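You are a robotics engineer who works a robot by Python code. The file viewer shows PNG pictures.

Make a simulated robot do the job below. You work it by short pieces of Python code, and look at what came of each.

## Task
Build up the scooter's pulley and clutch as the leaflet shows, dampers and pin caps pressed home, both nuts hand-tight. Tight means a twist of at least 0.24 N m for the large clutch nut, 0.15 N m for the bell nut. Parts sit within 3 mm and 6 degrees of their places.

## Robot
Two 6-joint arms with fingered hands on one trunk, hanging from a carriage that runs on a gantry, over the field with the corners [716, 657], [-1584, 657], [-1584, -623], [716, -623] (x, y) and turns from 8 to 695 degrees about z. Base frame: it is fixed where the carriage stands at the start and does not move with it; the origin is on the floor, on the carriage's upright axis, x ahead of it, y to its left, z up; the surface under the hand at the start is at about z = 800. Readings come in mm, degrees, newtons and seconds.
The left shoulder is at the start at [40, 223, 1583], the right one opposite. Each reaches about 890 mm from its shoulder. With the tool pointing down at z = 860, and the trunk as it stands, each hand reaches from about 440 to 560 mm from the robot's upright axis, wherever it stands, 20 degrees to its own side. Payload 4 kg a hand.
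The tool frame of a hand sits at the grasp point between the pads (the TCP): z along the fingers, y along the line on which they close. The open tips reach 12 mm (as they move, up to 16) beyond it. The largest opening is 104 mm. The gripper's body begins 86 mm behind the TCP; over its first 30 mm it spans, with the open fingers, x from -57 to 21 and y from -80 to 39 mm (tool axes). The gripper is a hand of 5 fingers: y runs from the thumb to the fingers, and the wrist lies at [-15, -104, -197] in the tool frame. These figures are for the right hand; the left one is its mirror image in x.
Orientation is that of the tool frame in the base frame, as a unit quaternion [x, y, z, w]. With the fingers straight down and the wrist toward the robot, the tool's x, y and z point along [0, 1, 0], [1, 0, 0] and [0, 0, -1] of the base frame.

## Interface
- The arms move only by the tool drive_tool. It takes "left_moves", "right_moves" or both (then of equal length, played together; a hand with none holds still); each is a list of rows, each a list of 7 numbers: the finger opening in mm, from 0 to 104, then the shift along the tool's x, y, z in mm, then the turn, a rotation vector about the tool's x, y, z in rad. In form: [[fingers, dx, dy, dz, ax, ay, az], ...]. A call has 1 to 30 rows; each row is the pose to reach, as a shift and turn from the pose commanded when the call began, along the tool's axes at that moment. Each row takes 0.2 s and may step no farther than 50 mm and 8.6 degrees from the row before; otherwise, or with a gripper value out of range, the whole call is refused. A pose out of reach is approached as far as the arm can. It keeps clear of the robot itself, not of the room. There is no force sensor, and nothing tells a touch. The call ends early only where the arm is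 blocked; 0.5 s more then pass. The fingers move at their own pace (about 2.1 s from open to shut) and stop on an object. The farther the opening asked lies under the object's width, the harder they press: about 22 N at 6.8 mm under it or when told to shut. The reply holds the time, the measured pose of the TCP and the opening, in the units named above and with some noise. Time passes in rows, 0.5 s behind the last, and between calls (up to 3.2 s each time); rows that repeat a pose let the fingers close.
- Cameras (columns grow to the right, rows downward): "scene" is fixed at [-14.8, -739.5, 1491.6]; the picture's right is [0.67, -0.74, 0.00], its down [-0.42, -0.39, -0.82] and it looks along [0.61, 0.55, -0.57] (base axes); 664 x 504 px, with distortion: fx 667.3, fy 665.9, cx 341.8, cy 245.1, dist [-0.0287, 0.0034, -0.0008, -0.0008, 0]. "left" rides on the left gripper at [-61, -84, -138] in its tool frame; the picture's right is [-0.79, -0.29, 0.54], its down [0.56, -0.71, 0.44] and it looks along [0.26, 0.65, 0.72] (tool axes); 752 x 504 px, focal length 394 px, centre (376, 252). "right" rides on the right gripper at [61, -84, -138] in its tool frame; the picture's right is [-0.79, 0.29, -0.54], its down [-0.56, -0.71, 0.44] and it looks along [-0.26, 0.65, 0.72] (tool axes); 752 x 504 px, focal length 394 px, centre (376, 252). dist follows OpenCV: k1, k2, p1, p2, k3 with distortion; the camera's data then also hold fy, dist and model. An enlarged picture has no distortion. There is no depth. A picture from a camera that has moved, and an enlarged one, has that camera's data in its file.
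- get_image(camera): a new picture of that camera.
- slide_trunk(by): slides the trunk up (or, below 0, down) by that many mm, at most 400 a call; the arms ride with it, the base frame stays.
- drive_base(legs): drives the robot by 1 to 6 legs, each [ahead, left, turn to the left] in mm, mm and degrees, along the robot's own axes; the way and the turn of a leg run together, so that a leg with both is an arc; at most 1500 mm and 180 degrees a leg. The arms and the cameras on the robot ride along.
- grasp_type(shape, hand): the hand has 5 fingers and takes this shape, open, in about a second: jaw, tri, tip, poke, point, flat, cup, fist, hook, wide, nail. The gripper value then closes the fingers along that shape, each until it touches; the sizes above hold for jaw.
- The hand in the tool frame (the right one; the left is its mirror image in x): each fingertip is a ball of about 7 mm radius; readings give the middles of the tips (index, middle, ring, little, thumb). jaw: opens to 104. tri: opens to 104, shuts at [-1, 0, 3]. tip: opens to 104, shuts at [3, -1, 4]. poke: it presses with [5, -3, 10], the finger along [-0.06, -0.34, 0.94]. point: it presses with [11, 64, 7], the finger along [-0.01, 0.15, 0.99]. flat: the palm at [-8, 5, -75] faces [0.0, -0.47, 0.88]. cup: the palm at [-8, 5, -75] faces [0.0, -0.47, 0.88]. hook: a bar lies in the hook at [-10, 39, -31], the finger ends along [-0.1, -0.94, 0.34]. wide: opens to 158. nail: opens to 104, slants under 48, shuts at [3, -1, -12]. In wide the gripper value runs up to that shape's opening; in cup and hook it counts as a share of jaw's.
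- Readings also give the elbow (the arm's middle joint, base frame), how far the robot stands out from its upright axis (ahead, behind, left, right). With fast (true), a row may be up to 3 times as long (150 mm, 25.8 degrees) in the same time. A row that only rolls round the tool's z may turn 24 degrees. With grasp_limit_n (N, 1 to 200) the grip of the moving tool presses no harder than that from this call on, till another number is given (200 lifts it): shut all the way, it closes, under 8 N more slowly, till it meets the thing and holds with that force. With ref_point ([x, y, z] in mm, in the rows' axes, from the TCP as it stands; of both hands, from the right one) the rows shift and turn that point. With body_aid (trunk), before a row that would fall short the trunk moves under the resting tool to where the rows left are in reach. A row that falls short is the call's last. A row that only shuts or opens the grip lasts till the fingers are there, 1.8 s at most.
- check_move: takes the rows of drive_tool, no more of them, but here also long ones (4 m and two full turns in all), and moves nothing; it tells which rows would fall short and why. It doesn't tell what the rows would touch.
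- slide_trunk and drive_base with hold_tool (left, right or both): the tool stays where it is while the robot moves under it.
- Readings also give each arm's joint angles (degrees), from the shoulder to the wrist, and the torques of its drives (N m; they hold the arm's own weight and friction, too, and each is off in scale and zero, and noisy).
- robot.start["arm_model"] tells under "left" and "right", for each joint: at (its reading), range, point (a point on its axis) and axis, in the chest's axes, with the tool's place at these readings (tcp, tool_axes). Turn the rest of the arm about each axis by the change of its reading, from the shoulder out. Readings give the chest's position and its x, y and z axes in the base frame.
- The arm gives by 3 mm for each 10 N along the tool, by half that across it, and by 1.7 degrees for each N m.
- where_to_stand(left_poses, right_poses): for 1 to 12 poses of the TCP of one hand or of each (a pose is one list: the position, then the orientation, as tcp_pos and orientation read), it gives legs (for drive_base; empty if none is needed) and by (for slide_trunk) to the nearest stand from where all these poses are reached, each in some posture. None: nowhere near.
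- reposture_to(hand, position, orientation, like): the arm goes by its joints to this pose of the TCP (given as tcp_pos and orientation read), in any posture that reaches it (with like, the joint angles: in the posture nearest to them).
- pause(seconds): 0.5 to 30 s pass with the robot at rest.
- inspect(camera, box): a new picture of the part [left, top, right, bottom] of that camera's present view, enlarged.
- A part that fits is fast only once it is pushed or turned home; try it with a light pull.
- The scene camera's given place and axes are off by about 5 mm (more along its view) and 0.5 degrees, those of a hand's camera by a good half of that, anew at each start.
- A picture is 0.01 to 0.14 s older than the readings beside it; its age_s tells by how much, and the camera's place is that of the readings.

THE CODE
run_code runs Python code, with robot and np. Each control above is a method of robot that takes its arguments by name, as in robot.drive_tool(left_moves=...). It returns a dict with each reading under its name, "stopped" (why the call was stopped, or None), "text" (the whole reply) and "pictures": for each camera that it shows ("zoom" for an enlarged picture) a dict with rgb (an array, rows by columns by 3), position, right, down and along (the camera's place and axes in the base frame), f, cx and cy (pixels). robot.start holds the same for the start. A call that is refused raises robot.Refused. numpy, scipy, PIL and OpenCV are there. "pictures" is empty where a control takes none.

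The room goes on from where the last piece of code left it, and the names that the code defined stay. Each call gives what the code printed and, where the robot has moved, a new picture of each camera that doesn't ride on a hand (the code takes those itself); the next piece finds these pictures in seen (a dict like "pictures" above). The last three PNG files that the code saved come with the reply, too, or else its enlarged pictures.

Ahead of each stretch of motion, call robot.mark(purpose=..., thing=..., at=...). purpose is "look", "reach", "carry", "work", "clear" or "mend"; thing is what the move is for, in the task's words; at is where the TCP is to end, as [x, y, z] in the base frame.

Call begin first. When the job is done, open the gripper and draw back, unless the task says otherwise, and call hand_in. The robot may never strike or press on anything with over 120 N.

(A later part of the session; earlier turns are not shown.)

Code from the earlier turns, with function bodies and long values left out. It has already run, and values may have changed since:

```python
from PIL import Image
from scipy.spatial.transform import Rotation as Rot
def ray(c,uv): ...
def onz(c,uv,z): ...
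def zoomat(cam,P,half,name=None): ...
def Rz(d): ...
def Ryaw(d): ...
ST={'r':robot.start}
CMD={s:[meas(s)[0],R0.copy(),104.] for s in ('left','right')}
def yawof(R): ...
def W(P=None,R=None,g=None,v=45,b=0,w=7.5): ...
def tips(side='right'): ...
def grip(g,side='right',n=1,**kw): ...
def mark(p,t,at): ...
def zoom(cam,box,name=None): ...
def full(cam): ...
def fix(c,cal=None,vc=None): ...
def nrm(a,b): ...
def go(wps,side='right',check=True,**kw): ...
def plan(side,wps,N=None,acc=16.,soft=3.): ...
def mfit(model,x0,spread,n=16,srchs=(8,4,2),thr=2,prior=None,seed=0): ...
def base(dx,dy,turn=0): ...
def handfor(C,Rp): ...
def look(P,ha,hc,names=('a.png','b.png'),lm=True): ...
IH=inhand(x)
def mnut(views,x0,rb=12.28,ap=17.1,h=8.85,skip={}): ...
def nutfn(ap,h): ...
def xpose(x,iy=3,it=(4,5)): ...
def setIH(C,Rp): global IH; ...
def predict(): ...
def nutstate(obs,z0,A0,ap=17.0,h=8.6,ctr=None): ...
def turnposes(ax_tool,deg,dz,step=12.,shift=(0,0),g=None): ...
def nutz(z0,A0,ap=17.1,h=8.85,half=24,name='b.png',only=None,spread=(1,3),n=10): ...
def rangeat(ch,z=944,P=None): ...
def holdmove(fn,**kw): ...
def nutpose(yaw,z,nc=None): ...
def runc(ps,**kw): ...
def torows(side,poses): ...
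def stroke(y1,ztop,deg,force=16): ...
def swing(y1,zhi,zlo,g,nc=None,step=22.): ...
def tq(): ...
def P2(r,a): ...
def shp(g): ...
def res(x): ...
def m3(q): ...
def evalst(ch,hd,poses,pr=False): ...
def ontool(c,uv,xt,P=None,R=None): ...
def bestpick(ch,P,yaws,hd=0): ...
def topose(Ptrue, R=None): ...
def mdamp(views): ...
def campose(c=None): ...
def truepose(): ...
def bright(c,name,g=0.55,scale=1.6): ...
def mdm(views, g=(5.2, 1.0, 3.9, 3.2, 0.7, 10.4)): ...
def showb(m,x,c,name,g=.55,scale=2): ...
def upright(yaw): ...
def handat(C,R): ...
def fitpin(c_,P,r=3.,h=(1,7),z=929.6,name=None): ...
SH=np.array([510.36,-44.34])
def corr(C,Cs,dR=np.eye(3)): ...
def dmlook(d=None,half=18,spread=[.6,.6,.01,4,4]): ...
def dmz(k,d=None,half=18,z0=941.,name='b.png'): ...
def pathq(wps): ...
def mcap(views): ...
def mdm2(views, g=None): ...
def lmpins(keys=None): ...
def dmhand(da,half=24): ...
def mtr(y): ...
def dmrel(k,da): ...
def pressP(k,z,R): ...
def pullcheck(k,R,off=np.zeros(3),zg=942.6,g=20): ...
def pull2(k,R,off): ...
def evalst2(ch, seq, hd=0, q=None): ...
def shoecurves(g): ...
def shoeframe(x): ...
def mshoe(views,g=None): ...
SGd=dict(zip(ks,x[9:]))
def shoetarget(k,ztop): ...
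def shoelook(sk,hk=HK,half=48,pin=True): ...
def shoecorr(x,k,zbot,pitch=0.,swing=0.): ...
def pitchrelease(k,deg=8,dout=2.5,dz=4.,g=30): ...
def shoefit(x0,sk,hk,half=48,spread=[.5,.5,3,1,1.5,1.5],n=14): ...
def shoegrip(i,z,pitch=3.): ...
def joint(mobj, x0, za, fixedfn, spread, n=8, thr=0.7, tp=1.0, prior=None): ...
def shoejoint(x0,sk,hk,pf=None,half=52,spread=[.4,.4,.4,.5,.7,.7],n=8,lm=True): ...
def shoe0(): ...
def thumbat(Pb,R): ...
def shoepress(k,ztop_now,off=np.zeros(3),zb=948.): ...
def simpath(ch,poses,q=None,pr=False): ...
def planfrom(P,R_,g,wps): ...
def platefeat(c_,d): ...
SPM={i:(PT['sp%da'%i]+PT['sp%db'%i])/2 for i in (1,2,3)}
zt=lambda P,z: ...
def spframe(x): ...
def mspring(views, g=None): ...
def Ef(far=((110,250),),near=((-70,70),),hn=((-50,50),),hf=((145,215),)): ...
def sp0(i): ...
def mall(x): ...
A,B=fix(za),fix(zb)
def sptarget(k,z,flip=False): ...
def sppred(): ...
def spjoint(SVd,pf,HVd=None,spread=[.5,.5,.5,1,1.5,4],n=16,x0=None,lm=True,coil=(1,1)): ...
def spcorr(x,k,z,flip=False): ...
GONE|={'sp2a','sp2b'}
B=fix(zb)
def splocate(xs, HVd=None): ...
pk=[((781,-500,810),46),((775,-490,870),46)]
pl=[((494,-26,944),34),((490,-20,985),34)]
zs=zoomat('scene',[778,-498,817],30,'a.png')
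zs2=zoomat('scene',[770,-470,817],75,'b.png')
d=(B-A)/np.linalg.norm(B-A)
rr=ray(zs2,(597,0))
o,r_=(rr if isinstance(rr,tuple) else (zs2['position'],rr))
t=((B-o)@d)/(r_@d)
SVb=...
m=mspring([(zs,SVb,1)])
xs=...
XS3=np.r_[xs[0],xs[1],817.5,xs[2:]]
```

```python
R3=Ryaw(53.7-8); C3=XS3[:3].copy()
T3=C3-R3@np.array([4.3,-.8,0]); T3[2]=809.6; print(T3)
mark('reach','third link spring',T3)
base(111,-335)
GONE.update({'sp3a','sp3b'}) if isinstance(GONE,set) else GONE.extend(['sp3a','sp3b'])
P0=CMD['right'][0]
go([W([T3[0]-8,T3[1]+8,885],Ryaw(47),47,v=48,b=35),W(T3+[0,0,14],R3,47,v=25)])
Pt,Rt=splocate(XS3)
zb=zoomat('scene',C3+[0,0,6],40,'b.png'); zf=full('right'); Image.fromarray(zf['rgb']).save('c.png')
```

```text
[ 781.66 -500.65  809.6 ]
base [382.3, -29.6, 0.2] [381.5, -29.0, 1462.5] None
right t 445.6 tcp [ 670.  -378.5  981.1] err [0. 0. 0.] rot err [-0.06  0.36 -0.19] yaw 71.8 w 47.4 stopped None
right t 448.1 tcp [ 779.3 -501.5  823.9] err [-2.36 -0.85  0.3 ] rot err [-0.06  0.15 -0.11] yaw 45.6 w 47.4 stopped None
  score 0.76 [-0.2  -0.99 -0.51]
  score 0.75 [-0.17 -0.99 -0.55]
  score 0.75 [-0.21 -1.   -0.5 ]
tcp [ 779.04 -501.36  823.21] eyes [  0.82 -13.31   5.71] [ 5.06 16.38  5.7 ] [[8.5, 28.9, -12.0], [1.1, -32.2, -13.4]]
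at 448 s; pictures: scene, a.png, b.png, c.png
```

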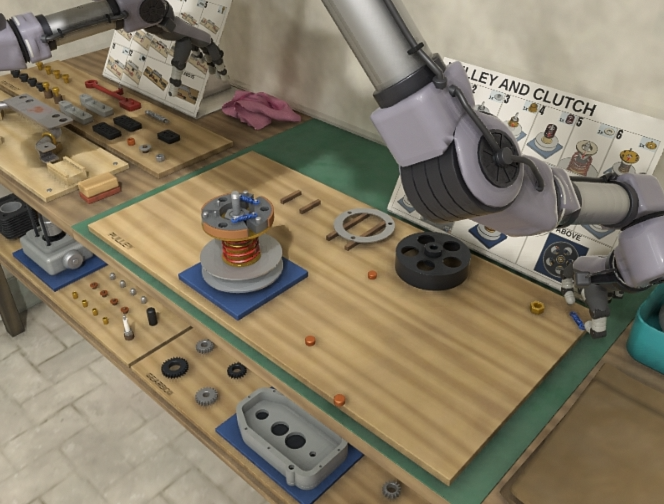

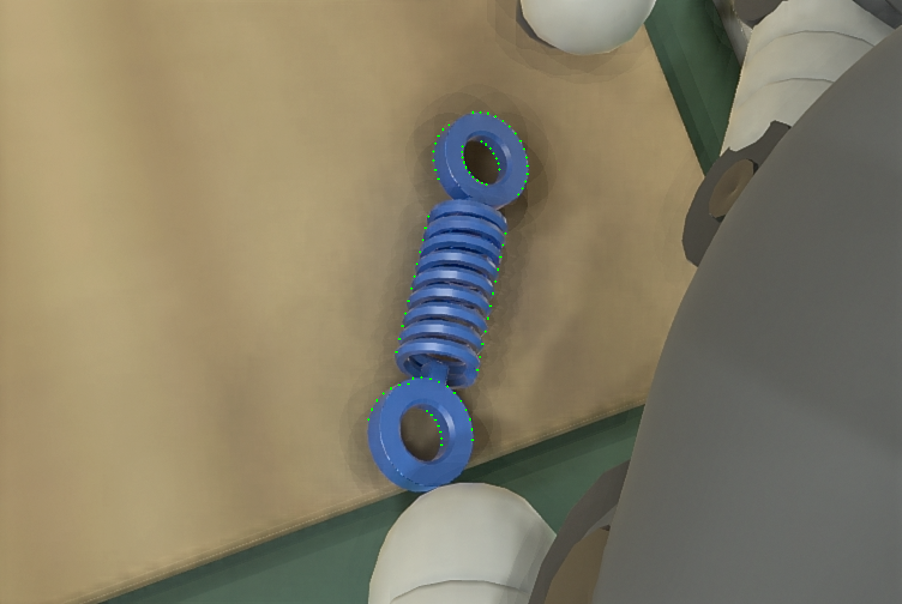

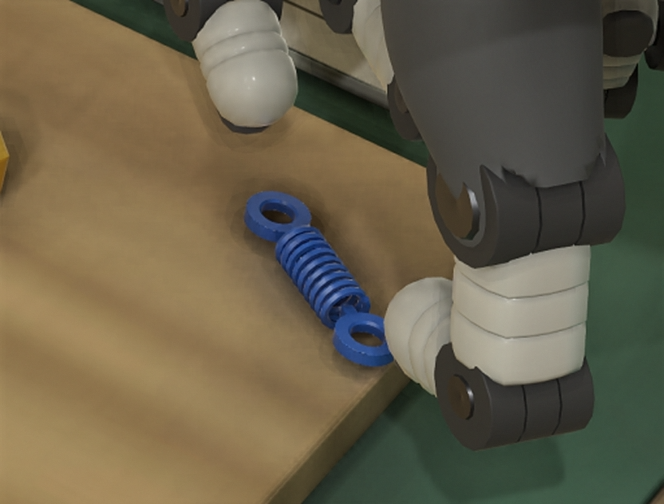

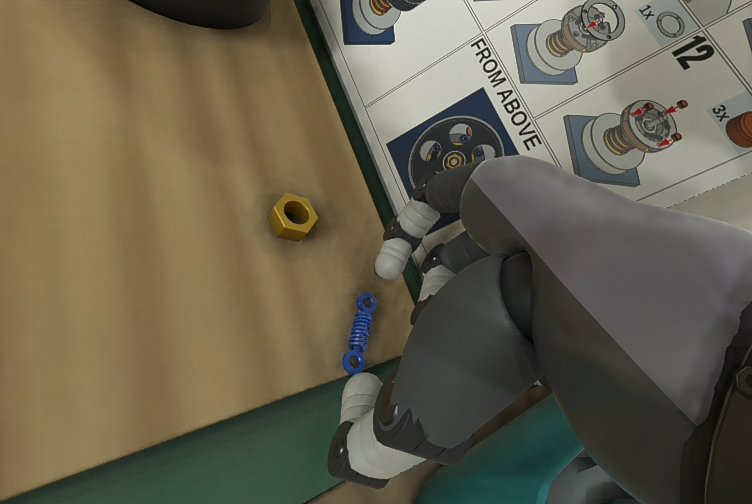

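```python
z1=zoom('right',[380,70,540,180],'a.png'); z2=zoom('right',[540,70,720,195],'b.png'); z3=zoom('right',[490,0,650,100],'c.png')
```

```text
at 448 s; pictures: a.png, b.png, c.png
```

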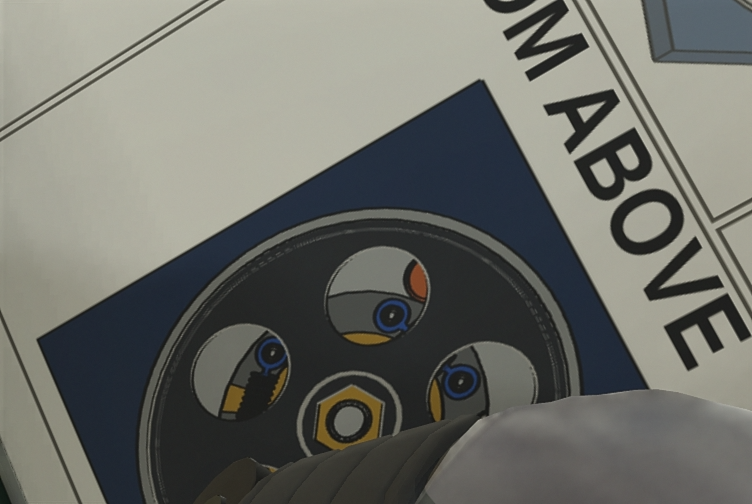

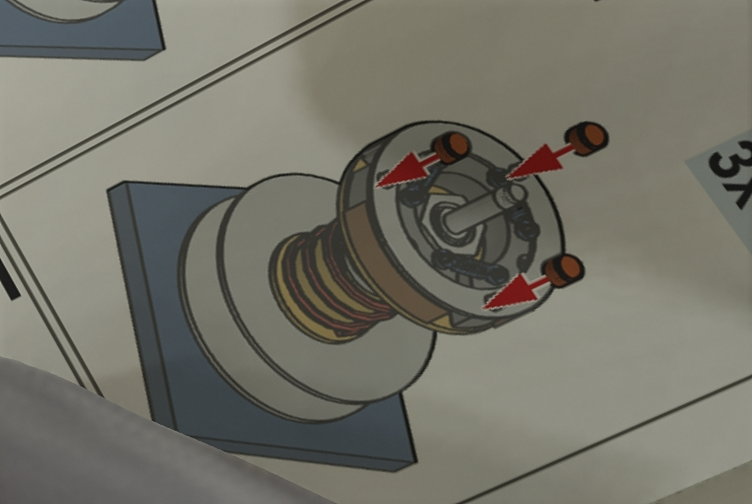

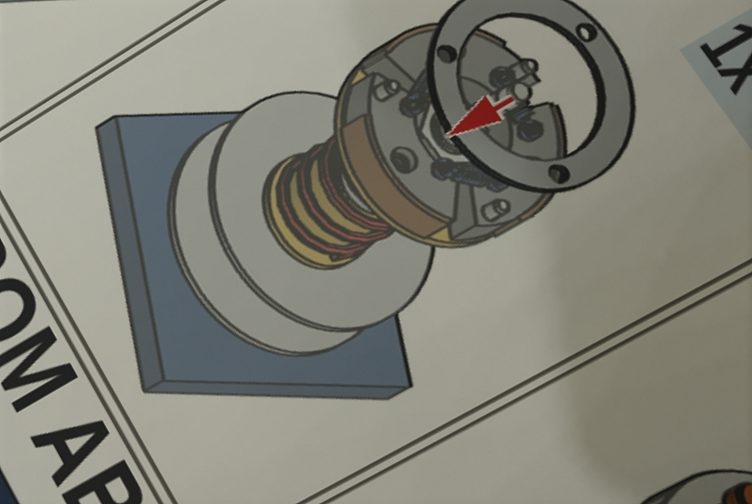

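```python
Pc=topose(T3+[0,0,2.0])
Rm=truepose()[1]; Rc=Rz(45.7-yawof(Rm))@CMD['right'][1]
go([W(Pc+[0,0,5],Rc,47,v=6,b=2),W(Pc,Rc,47,v=3)])
Pt,Rt=splocate(XS3,{-1:dict(far=((150,260),),hf=((160,215),)),1:Ef(far=((100,250),),near=((-90,-10),))})
print(yawof(Rt))
zb=zoomat('scene',C3+[0,0,3],30,'b.png')
```

```text
right t 449.4 tcp [ 782.6 -499.9  812.6] err [-1.68  0.04  0.61] rot err [-0.11  0.04 -0.25] yaw 45.6 w 47.4 stopped None
  score 0.78 [-0.01 -0.16 -1.92]
  score 0.78 [ 0.05 -0.16 -2.01]
  score 0.77 [ 0.02 -0.17 -1.96]
tcp [ 782.33 -501.21  811.54] eyes [  3.03 -15.75  -5.94] [ 7.28 13.95 -5.98] [[8.5, 28.9, -12.0], [1.1, -32.2, -13.4]]
45.54362168782876
at 449 s; pictures: scene, a.png, b.png
```

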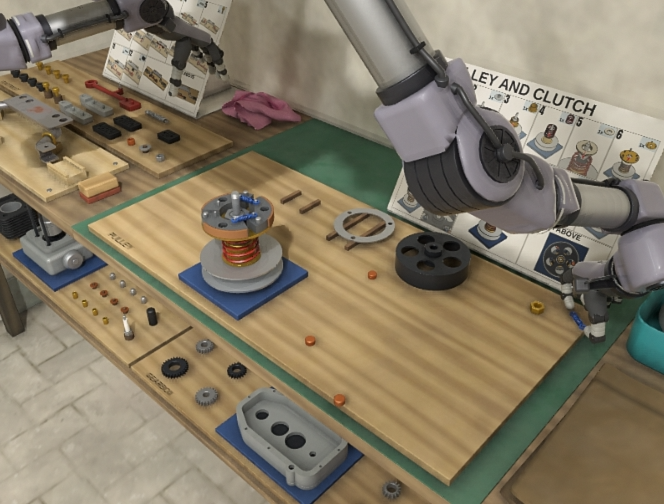

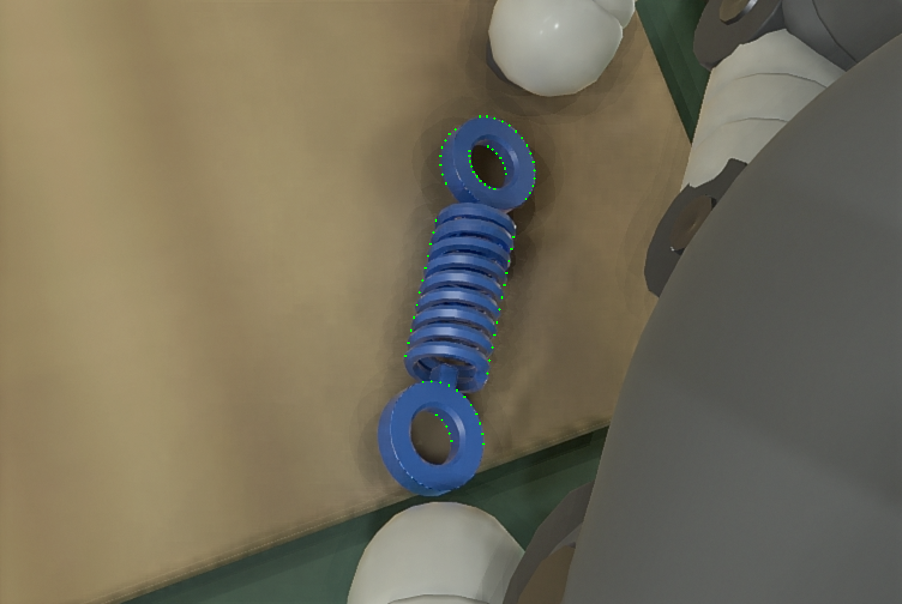

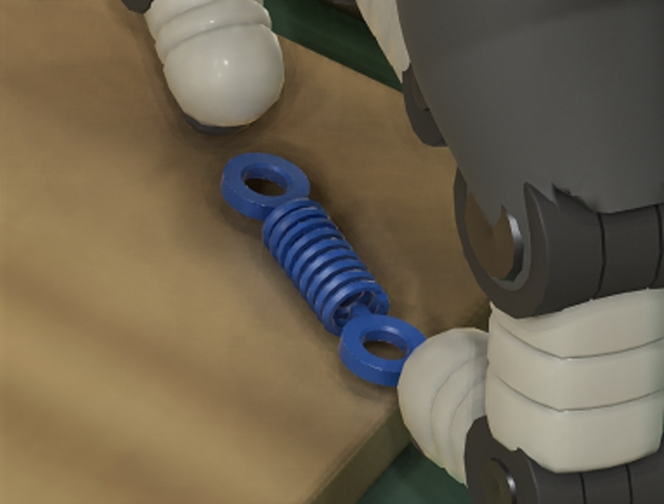

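```python
Pc=topose(T3+[0,0,-.3]); R=CMD['right'][1]
go([W(Pc,R,47,v=2)])
Pt,Rt=splocate(XS3,{-1:dict(far=((150,260),),hf=((160,215),)),1:Ef(far=((100,250),),near=((-90,-10),))})
```

```text
right t 450.2 tcp [ 782.9 -498.9  809.4] err [-0.71  0.49 -0.34] rot err [-0.11  0.04 -0.25] yaw 45.6 w 47.4 stopped None
  score 0.79 [ 0.59  0.69 -1.28]
  score 0.79 [ 0.59  0.69 -1.29]
  score 0.79 [ 0.6   0.69 -1.3 ]
tcp [ 781.49 -500.15  809.11] eyes [  1.67 -15.92  -8.37] [ 5.94 13.78 -8.42] [[8.5, 28.9, -12.0], [1.1, -32.2, -13.4]]
at 450 s; pictures: scene, a.png
```

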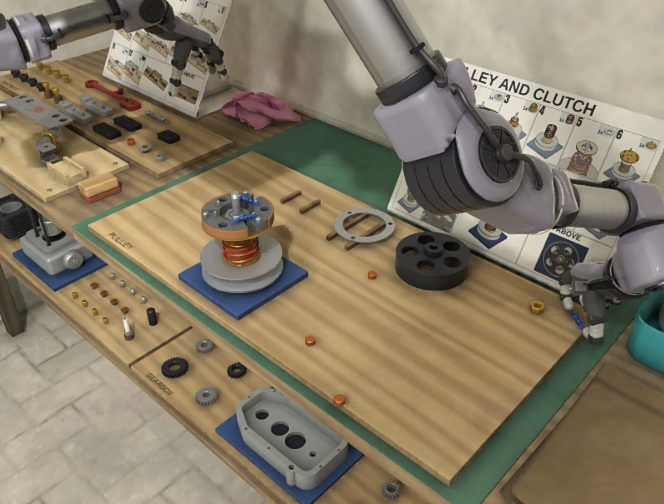

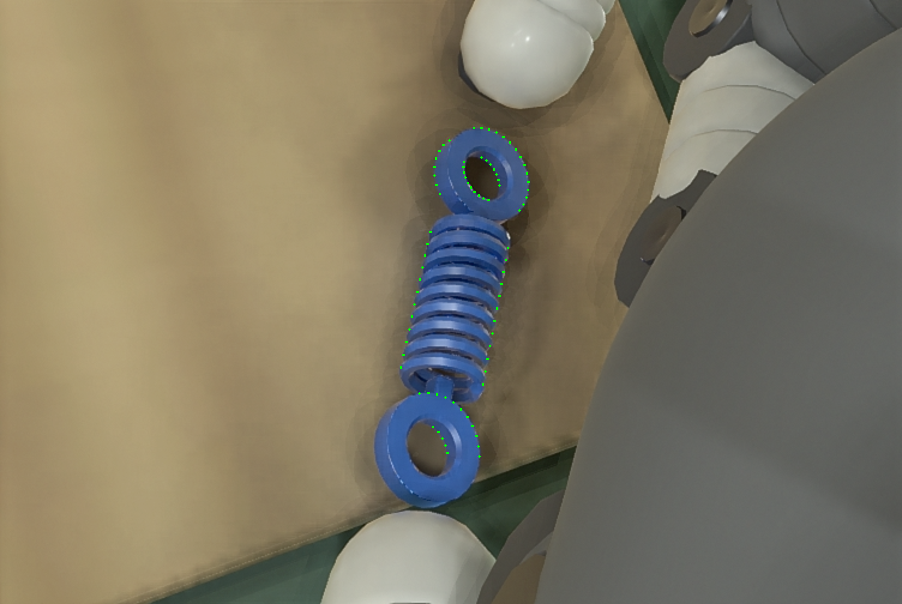

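```python
grip(0,grasp_limit_n=4)
print(tips()[[0,4]])
za=zoomat('right',C3,30,'a.png'); zb=zoomat('scene',C3+[0,0,3],30,'b.png')
```

```text
right t 451.5 tcp [ 781.6 -499.1  811.9] err [-2.01  0.29  2.16] rot err [-0.15 -0.06 -0.25] yaw 45.6 w 34.4 stopped None
[[  8.4  21.6 -11.6]
 [  0.2 -26.2 -13.2]]
at 451 s; pictures: scene, a.png, b.png
```

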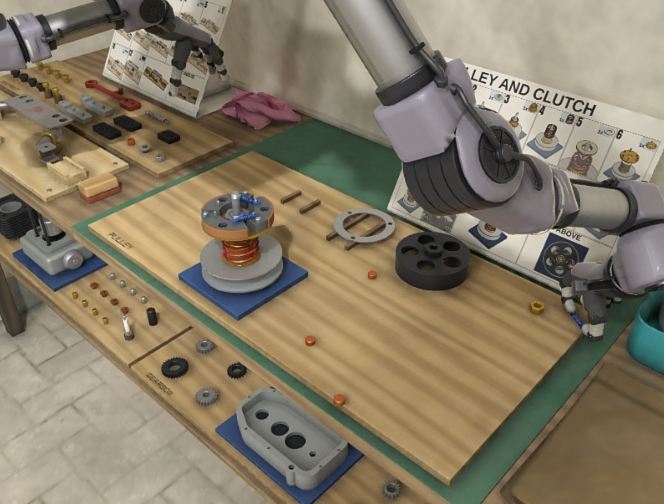

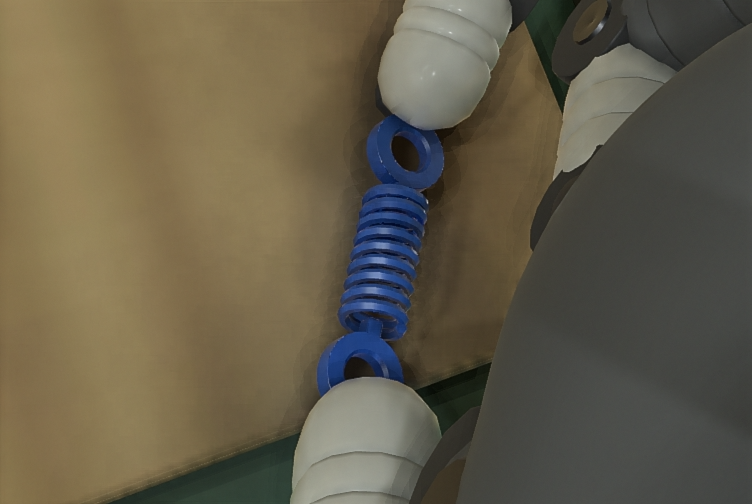

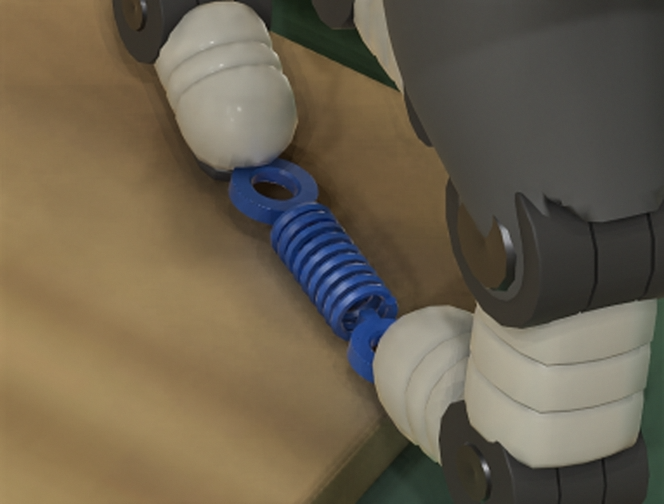

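```python
P,R,_=CMD['right']
mark('carry','third link spring',[494,-26,944])
go([W(P+[0,0,5],R,0,v=3,b=2),W(P+[-4,6,16],R,0,v=6)])
print(tips()[[0,4]])
Pt,Rt=truepose(); x0=np.r_[Pt+Rt@np.array([4.3,-1,-7]),53.7,0,0]
za=zoomat('right',x0[:3],30,'a.png'); zb=zoomat('scene',x0[:3],30,'b.png')
```

```text
right t 453.3 tcp [ 778.3 -493.   826.9] err [-1.31  0.39  1.16] rot err [-0.15 -0.06 -0.25] yaw 45.6 w 33.9 stopped None
[[  8.4  21.6 -11.6]
 [  0.2 -26.2 -13.2]]
at 453 s; pictures: scene, a.png, b.png
```

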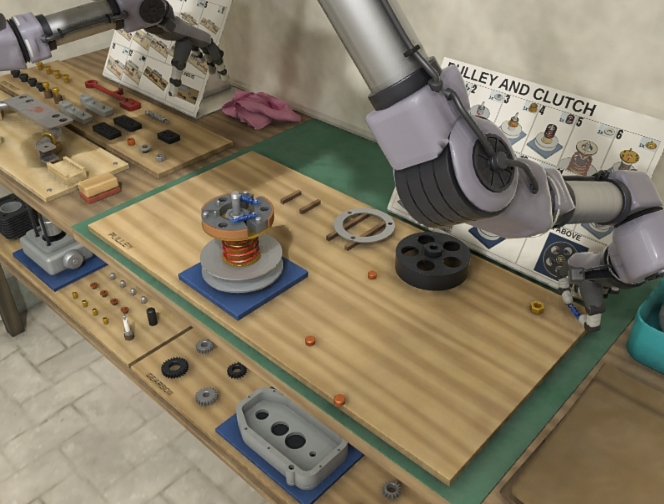

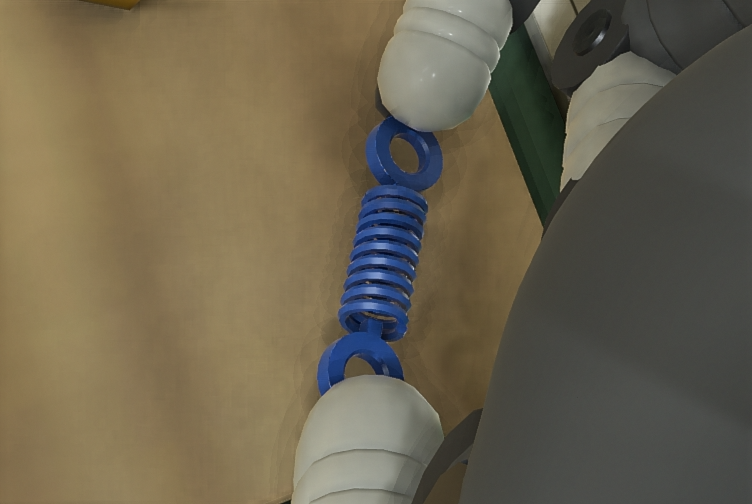

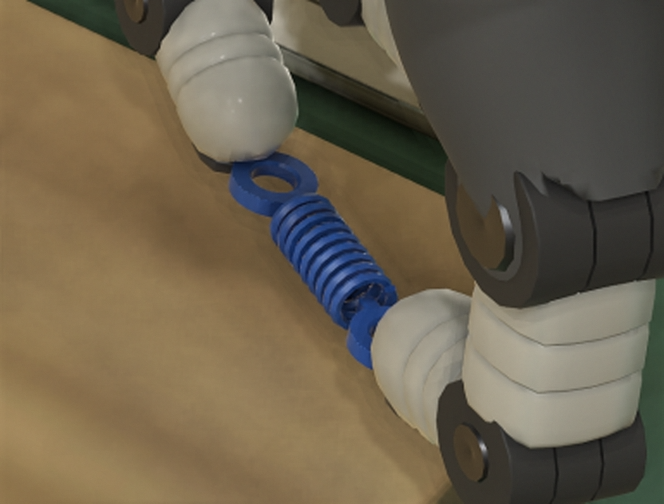

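```python
SV3={1:dict(far=((110,150),),near=((-80,0),)),-1:dict(near=((-85,-35),))}
x,za,zb=spjoint(SV3,None,x0=x0,spread=[1,1,1,3,3,5],n=30)
Pt,Rt=truepose(); C,Rp=spframe(x)
print(x,IH[0],Rt.T@(C-15*Rp[:,0]-Pt),Rt.T@(C+15*Rp[:,0]-Pt)); print(tips())
zh=zoomat('right',Pt+Rt@np.array([-15,15,-35]),50,'c.png')
```

```text
score 0.83 [ 775.29 -492.55  832.79   53.57    1.11   -0.06   -1.84    0.11   -0.43]
  score 0.83 [ 775.5  -492.45  832.63   53.52    1.08   -0.22   -1.64    0.22   -0.57]
  score 0.80 [ 775.59 -492.51  832.51   53.62    1.05    0.46   -1.75    0.09   -0.44]
[ 775.29 -492.55  832.79   53.57    1.11   -0.06] [ 2.8  -1.09 -6.47] [  0.7  -15.94  -6.72] [ 4.89 13.76 -6.22]
[[  8.4  21.6 -11.6]
 [-10.3  -4.6 -53.6]
 [-26.8  -5.8 -61.6]
 [-42.8  -8.9 -67.1]
 [  0.2 -26.2 -13.2]]
at 453 s; pictures: a.png, b.png, c.png
```

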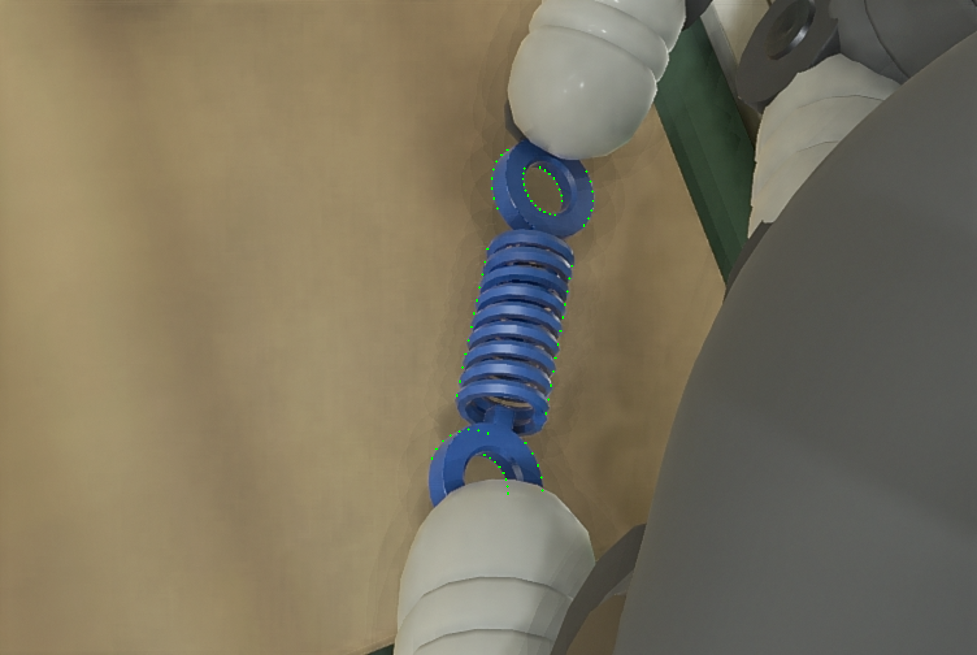

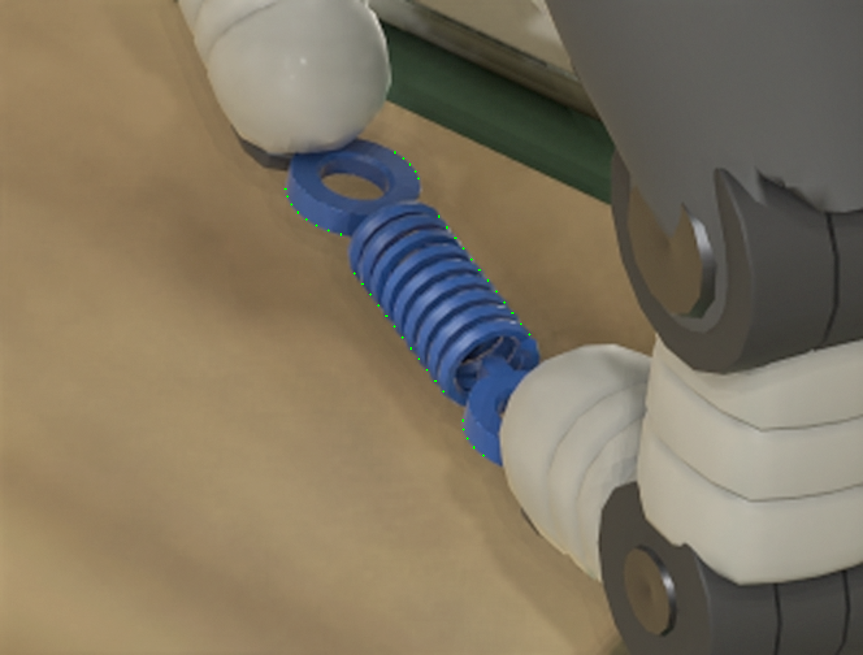

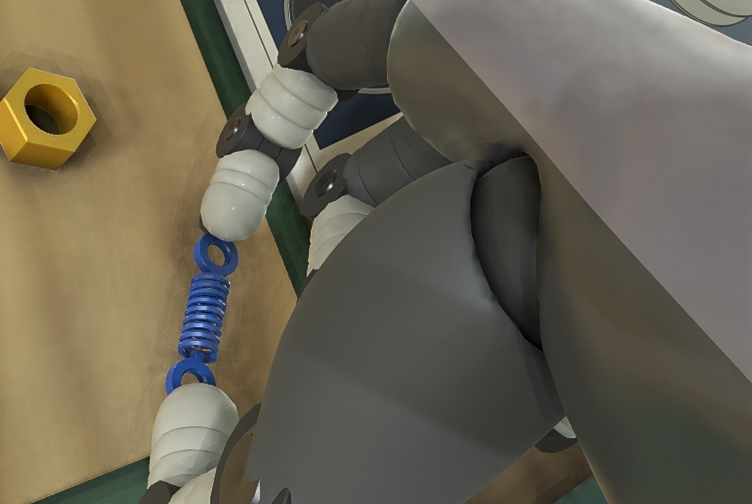

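```python
for uv in [(328,180),(303,205),(309,245),(305,285)]:
    print(uv,[np.round(ontool(zh,uv,xt,Pt,Rt),1) for xt in (-2,-9)])
def ntarget(z,roll=0):
    C,Rp=sptarget('N',z,True); Rp=Rp@Rot.from_euler('x',roll,degrees=True).as_matrix(); return C,Rp
for roll in (0,7,-7):
    Ph,Rh=handfor(*ntarget(950,roll)); print(roll,Ph,yawof(Rh),'shaft top in tool',Rh.T@(np.r_[SH,976.6]-Ph))
```

```text
(328, 180) [array([ -2. ,  26.6, -31.8]), array([ -9. ,  38.7, -20. ])]
(303, 205) [array([ -2. ,  23.5, -24.7]), array([ -9. ,  35.2, -12. ])]
(309, 245) [array([ -2. ,   9.6, -31.4]), array([ -9. ,  19.9, -19.4])]
(305, 285) [array([ -2. ,  -1. , -33.8]), array([ -9. ,   8.2, -22.1])]
0 [493.12 -24.44 943.55] 34.22463547146315 shaft top in tool [-26.13   3.62 -33.01]
7 [492.58 -23.84 943.24] 34.1659602515152 shaft top in tool [-22.7    3.2  -36.38]
-7 [493.64 -25.01 943.95] 34.40141139580043 shaft top in tool [-29.12   3.98 -29.24]
at 453 s; pictures: none, as the robot has not moved
```

```python
PhN,RhN=handfor(*ntarget(958,-6)); print(PhN,yawof(RhN))
ch=np.array(ST['r']['chest position']); print(ch)
for st in [(170,320),(200,320),(180,300),(220,320)]:
    print(st,evalst2((st[0],st[1],1462),[((494,-25,944),34),((494,-25,992),34),((799,-93,826),3),((546,-74,956),-40),((518,1,956),80)])[0])
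for st in [(260,280),(300,280),(340,280),(300,340),(300,220),(360,320)]:
    print(st,evalst2((st[0],st[1],1462),[((799,-93,826),3),((799,-93,900),3),((546,-74,956),-40),((546,-74,995),-40),((518,1,956),80),((518,1,995),80)])[0])
```

```text
[493.57 -24.93 951.89] 34.36899876280359
[ 381.7  -29.3 1462.5]
(170, 320) [25, 17, -22, 16, 32]
(200, 320) [22, 15, -3, 17, 30]
(180, 300) [22, 15, -11, 12, 31]
(220, 320) [20, 14, 18, 18, 27]
(260, 280) [15, 17, 9, 9, 19, 12]
(300, 280) [16, 19, 9, 10, 15, 8]
(340, 280) [17, 21, 10, 9, 11, 5]
(300, 340) [22, 27, 21, 14, 20, -7]
(300, 220) [9, 10, -10, -12, 12, 5]
(360, 320) [23, 28, 12, 8, 8, -20]
at 453 s; pictures: none, as the robot has not moved
```

```python
tgt=np.array([228,332.]); d=tgt-ch[:2]
Pup=np.r_[PhN[:2]+[0,2]-d,993]; print(Pup)
P,R,_=CMD['right']
ps=plan('right',[W(P+[-14,14,50],Ryaw(44),0,v=30,b=25),W(Pup,RhN,0,v=42)])
print(len(ps)); runc(ps)
base(*d)
xp=sppred(); print(xp)
za,zb=look(xp[:3]-[0,0,15],50,50)
```

```text
[ 647.27 -384.23  993.  ]
11
right t 456.0 tcp [ 647.1 -383.   993.6] err [-0.17  1.23  0.6 ] rot err [ 0.38  0.44 -0.02] yaw 34.3 w 32.8 stopped None
base [229.8, 336.5, -0.0] [227.2, 333.7, 1461.6] None
right t 458.7 tcp [493.7 -22.5 994. ] err [0. 0. 0.] rot err [-0.09  0.04 -0.03] yaw 34.3 w 32.8 stopped None
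[489.23 -20.52 999.57  42.16   0.3   -6.14]
view not pinned
at 459 s; pictures: scene, a.png, b.png
```

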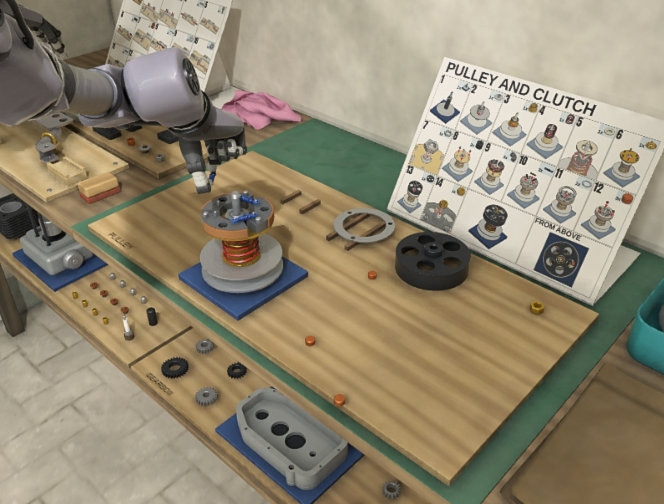

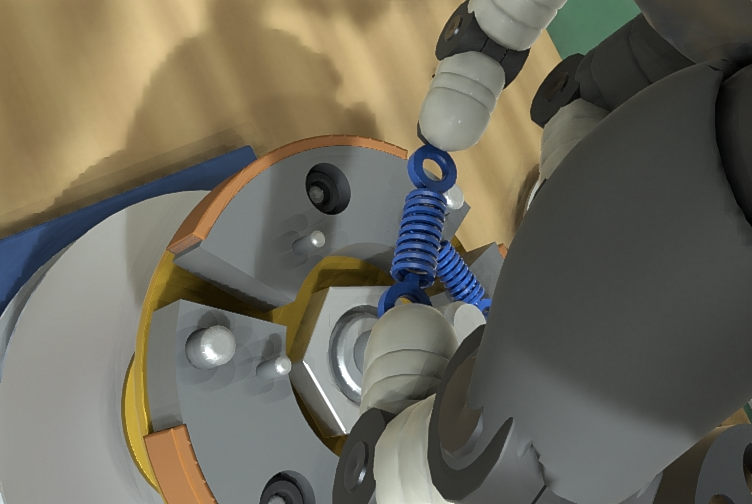

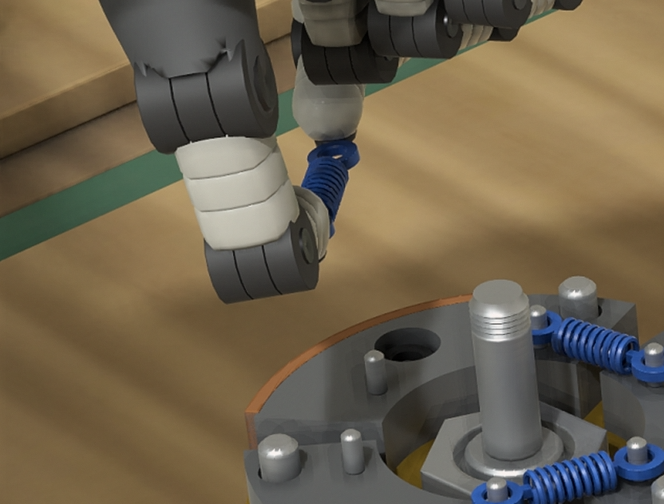

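```python
PFN={'tall':(1,),'h0':15,'shoes':{0:'i0 p0 e1 big',1:'p1 e0'}}
zr=zoomat('right',np.r_[SH,948],58)
showb(lambda y: platefeat(zr,{'tall':(1,),'h0':15,'shoes':{0:'i0 i1 i2 p1 p2 e0 e1 big',1:'i0 i1 i2 p1 p2 e0 e1 big'}}),None,zr,'c.png',g=.8,scale=1.3)
```

```text
at 459 s; pictures: c.png
```

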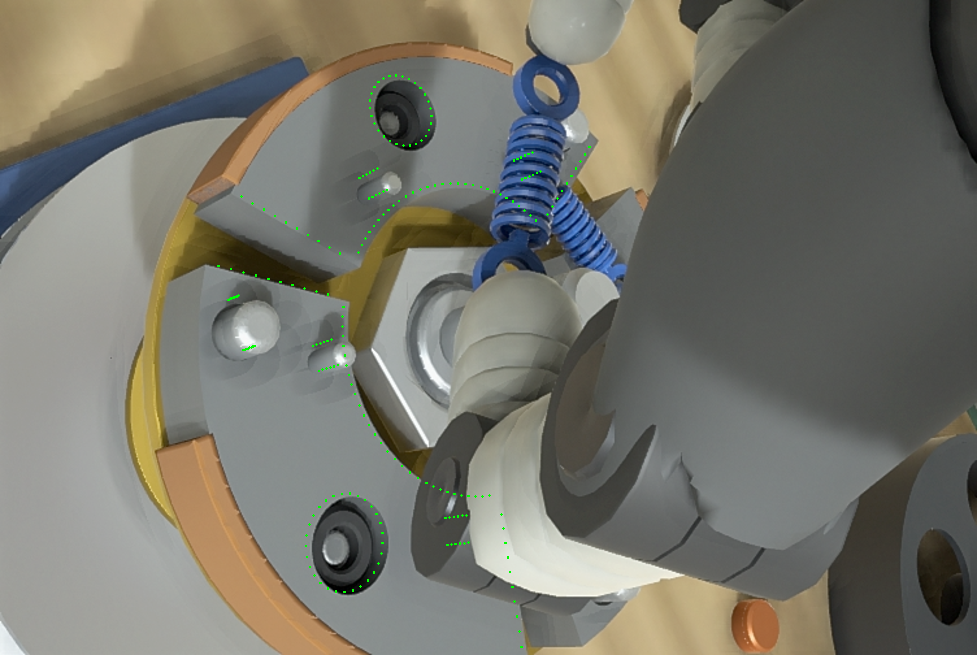

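```python
Pc=topose(PhN)+[0,0,1]; go([W(Pc,RhN,0,v=14)])
xp=sppred(); print(xp)
za,zb=look(xp[:3]-[0,0,3],32,36)
zr=zoomat('right',np.r_[SH,948],58)
showb(lambda y: platefeat(zr,{'tall':(1,),'h0':15,'shoes':{0:'i0 i1 i2 p1 p2 e0 e1 big',1:'i0 i1 i2 p1 p2 e0 e1 big'}}),None,zr,'c.png',g=.8,scale=1.3)
```

```text
right t 460.7 tcp [494.2 -24.9 954. ] err [-0.85 -0.15  0.58] rot err [-0.19  0.09 -0.03] yaw 34.3 w 32.8 stopped None
[491.11 -23.02 958.23  42.12   0.22  -6.1 ]
view not pinned
at 461 s; pictures: scene, a.png, b.png, c.png
```

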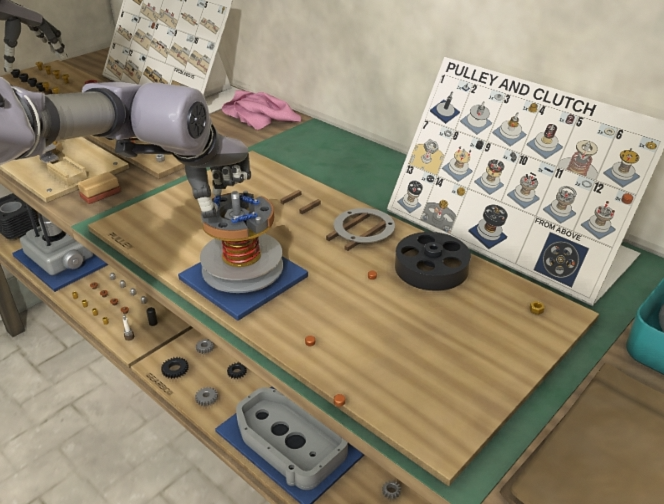

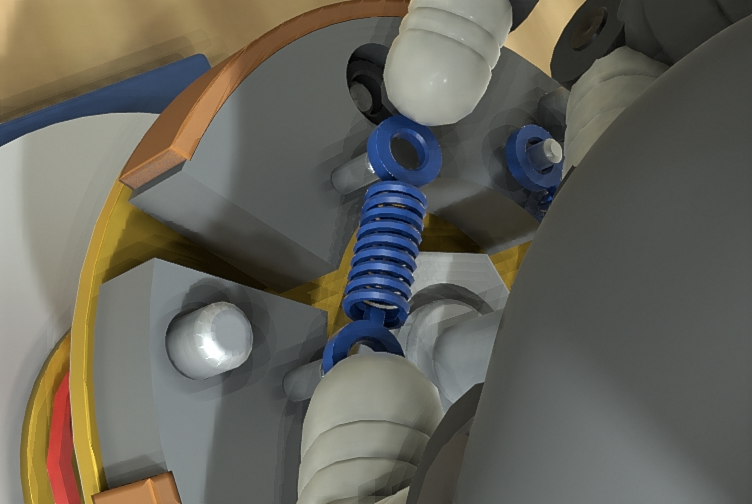

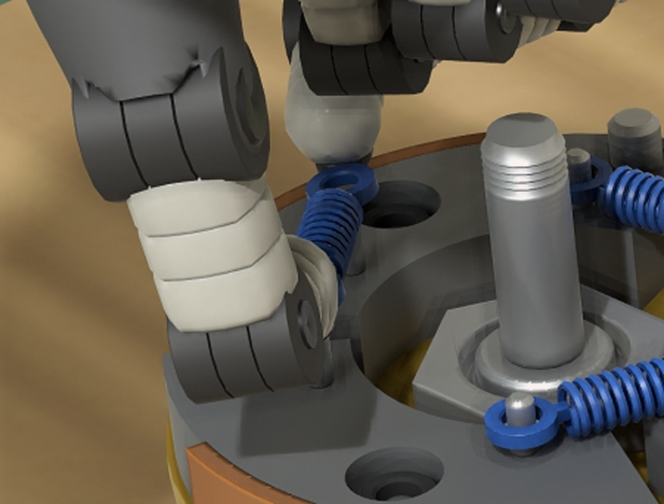

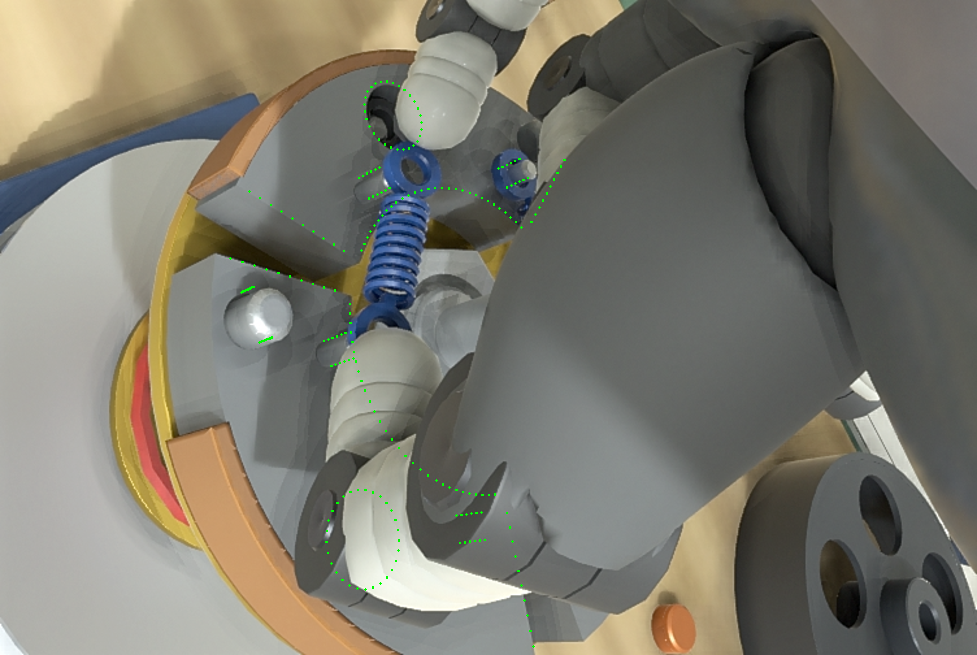

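```python
print(shoecurves(SGd).keys(), SGd)
D=shoecurves(SGd)
for k in D: 
    a=np.degrees(np.arctan2(D[k][:,1],D[k][:,0])); print(k,np.round(a[[0,-1]]),np.round(np.hypot(D[k][:,0],D[k][:,1])[[0,-1]],1),np.round(D[k][[0,-1],2],1))
```

```text
dict_keys(['piv', 'big', 'e0', 'e1', 'e0b', 'e1b', 'vi0', 'vo0', 'vi1', 'vo1', 'o0', 'o0b', 'i0', 'i0b', 'i1', 'i1b', 'i2', 'i2b', 'l0', 'l0b', 'm0', 'l1', 'l1b', 'm1', 'l2', 'l2b', 'm2']) {'rb': np.float64(42.00904546435553), 'ab': np.float64(49.00571875935551), 'ri': np.float64(26.96679463841524), 'ro': np.float64(53.474858966659006), 'ai0': np.float64(-11.035202298377033), 'ao0': np.float64(-11.019425110028372), 'ai1': np.float64(96.0474574242085), 'ao1': np.float64(96.01877493234784), 'rp': np.float64(33.02020360487116), 'ap1': np.float64(8.046307571010958), 'ap2': np.float64(74.01087069826761), 'hp': np.float64(8.400017686305132), 'rl': np.float64(56.16970206495689), 'al0': np.float64(16.007374329275567), 'al1': np.float64(94.0), 'hl': np.float64(0.16617366768065425), 'th': np.float64(13.978564039977607), 'Rb': np.float64(6.855215290273934), 'Rv': np.float64(4.309858440088458)}
piv [ 0. -0.] [51.3 51.3] [0. 0.]
big [43. 43.] [46.8 46.8] [0. 0.]
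e0 [-11. -11.] [30.1 50.3] [0. 0.]
e1 [96. 96.] [30.1 50.3] [0. 0.]
e0b [-11. -11.] [30.1 50.3] [-14. -14.]
e1b [96. 96.] [30.1 50.3] [-14. -14.]
vi0 [-11. -11.] [27. 27.] [ -1.7 -12.3]
vo0 [-11. -11.] [53.5 53.5] [ -1.7 -12.3]
vi1 [96. 96.] [27. 27.] [ -1.7 -12.3]
vo1 [96. 96.] [53.5 53.5] [ -1.7 -12.3]
o0 [-9. 14.] [53.5 53.5] [0. 0.]
o0b [-9. 12.] [53.5 53.5] [-14. -14.]
i0 [-8. 22.] [27. 27.] [0. 0.]
i0b [-8. 22.] [27. 27.] [-14. -14.]
i1 [26. 60.] [27. 27.] [0. 0.]
i1b [26. 60.] [27. 27.] [-14. -14.]
i2 [64. 92.] [27. 27.] [0. 0.]
i2b [64. 92.] [27. 27.] [-14. -14.]
l0 [19. 30.] [56.2 56.2] [-0.2 -0.2]
l0b [19. 30.] [56.2 56.2] [-13.8 -13.8]
m0 [19. 30.] [53.5 53.5] [0. 0.]
l1 [32. 60.] [56.2 56.2] [-0.2 -0.2]
l1b [32. 60.] [56.2 56.2] [-13.8 -13.8]
m1 [32. 60.] [53.5 53.5] [0. 0.]
l2 [62. 91.] [56.2 56.2] [-0.2 -0.2]
l2b [62. 91.] [56.2 56.2] [-13.8 -13.8]
m2 [62. 91.] [53.5 53.5] [0. 0.]
at 461 s; pictures: none, as the robot has not moved
```

```python
PFN={'tall':(1,),'h0':15,'shoes':{0:'p2 e1 l2 m2 vo1',1:'p1 e0 o0 vi0 vo0'}}
SVN={1:dict(far=((100,130),(235,265)),near=((20,90),))}
x,za,zb=spjoint(SVN,PFN,n=30)
print(x); print(spcorr(x,'N',954.3,True))
```

```text
score 0.65 [490.28 -22.81 957.58  41.81   1.17  -8.28  -0.55   0.74   0.47]
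  score 0.65 [490.28 -22.79 957.59  41.72   1.26  -8.53  -0.57   0.74   0.5 ]
  score 0.65 [490.28 -22.81 957.57  41.78   1.22  -8.51  -0.54   0.74   0.46]
[490.28 -22.81 957.58  41.81   1.17  -8.28]
eye offs [-0.14  0.28] [-0.41 -0.27] z 957.58 IH [ 2.63 -1.65 -5.34]
(array([494.87, -24.04, 949.61]), array([[-0.57,  0.82,  0.  ],
       [ 0.82,  0.57,  0.05],
       [ 0.04,  0.03, -1.  ]]))
at 461 s; pictures: a.png, b.png, c.png
```

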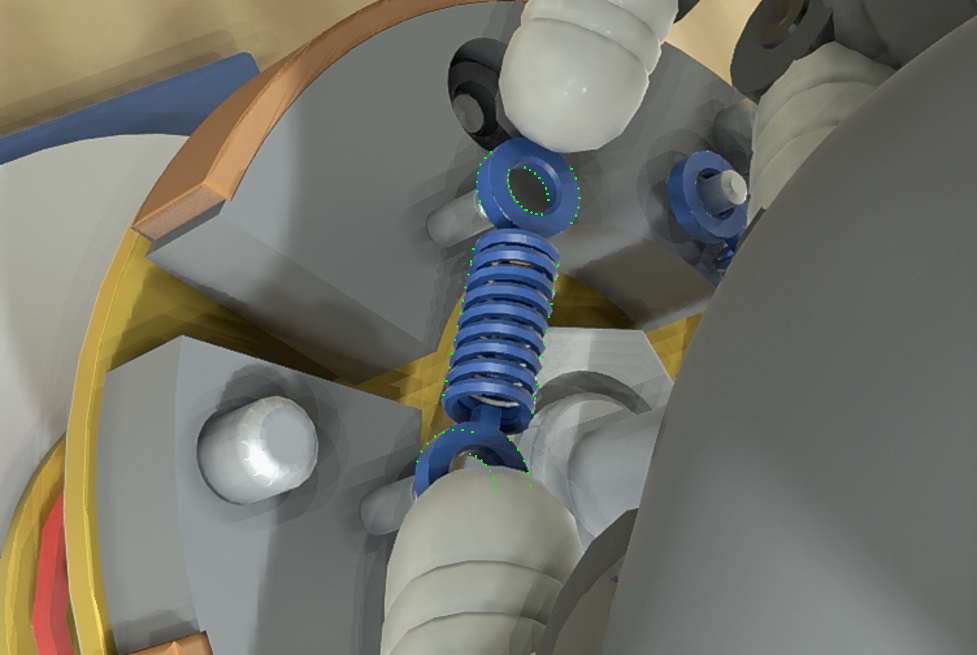

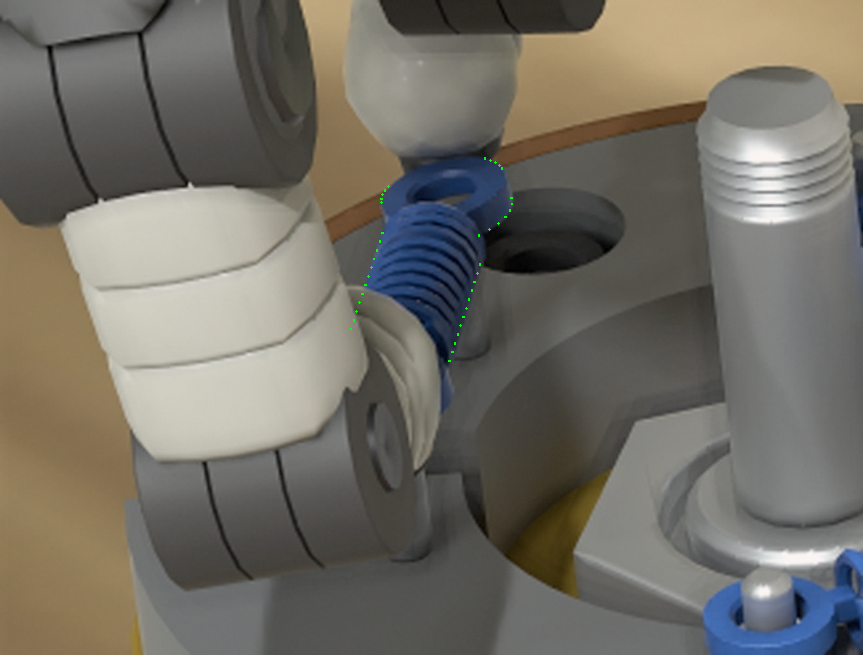

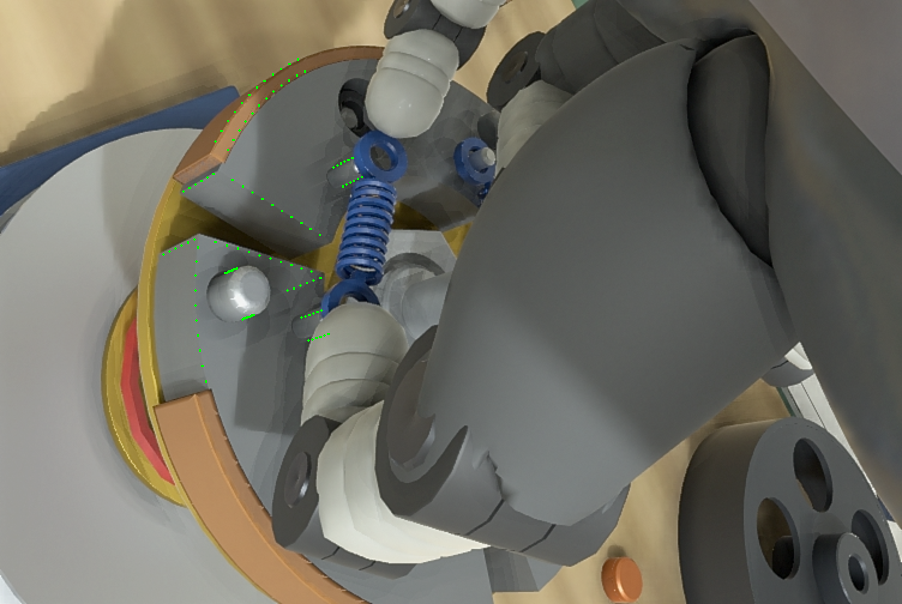

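```python
C,Rp=spframe(x); Ct,Rtt=ntarget(953.8,-4)
P,R=corr(C,Ct,Rtt@Rp.T)
go([W(P,R,0,v=2.5,w=2)])
x,za,zb=spjoint(SVN,PFN,n=30)
print(x); print(spcorr(x,'N',950,True))
```

```text
right t 461.7 tcp [494.8 -24.3 948.7] err [-0.34  0.04 -0.67] rot err [-0.43  0.27 -0.02] yaw 34.6 w 32.8 stopped None
  score 0.60 [491.01 -22.65 953.68  42.56  -0.09  -4.54   0.21   1.26  -0.9 ]
  score 0.59 [491.   -22.66 953.7   42.56  -0.07  -4.3    0.21   1.24  -0.88]
  score 0.59 [491.01 -22.65 953.69  42.55  -0.08  -4.49   0.16   1.24  -0.82]
[491.01 -22.65 953.68  42.56  -0.09  -4.54]
eye offs [0.71 0.29] [0.18 0.04] z 953.68 IH [ 2.47 -1.36 -4.86]
(array([494.47, -24.29, 945.42]), array([[-0.56,  0.83, -0.  ],
       [ 0.83,  0.56,  0.06],
       [ 0.05,  0.03, -1.  ]]))
at 462 s; pictures: scene, a.png, b.png, c.png
```

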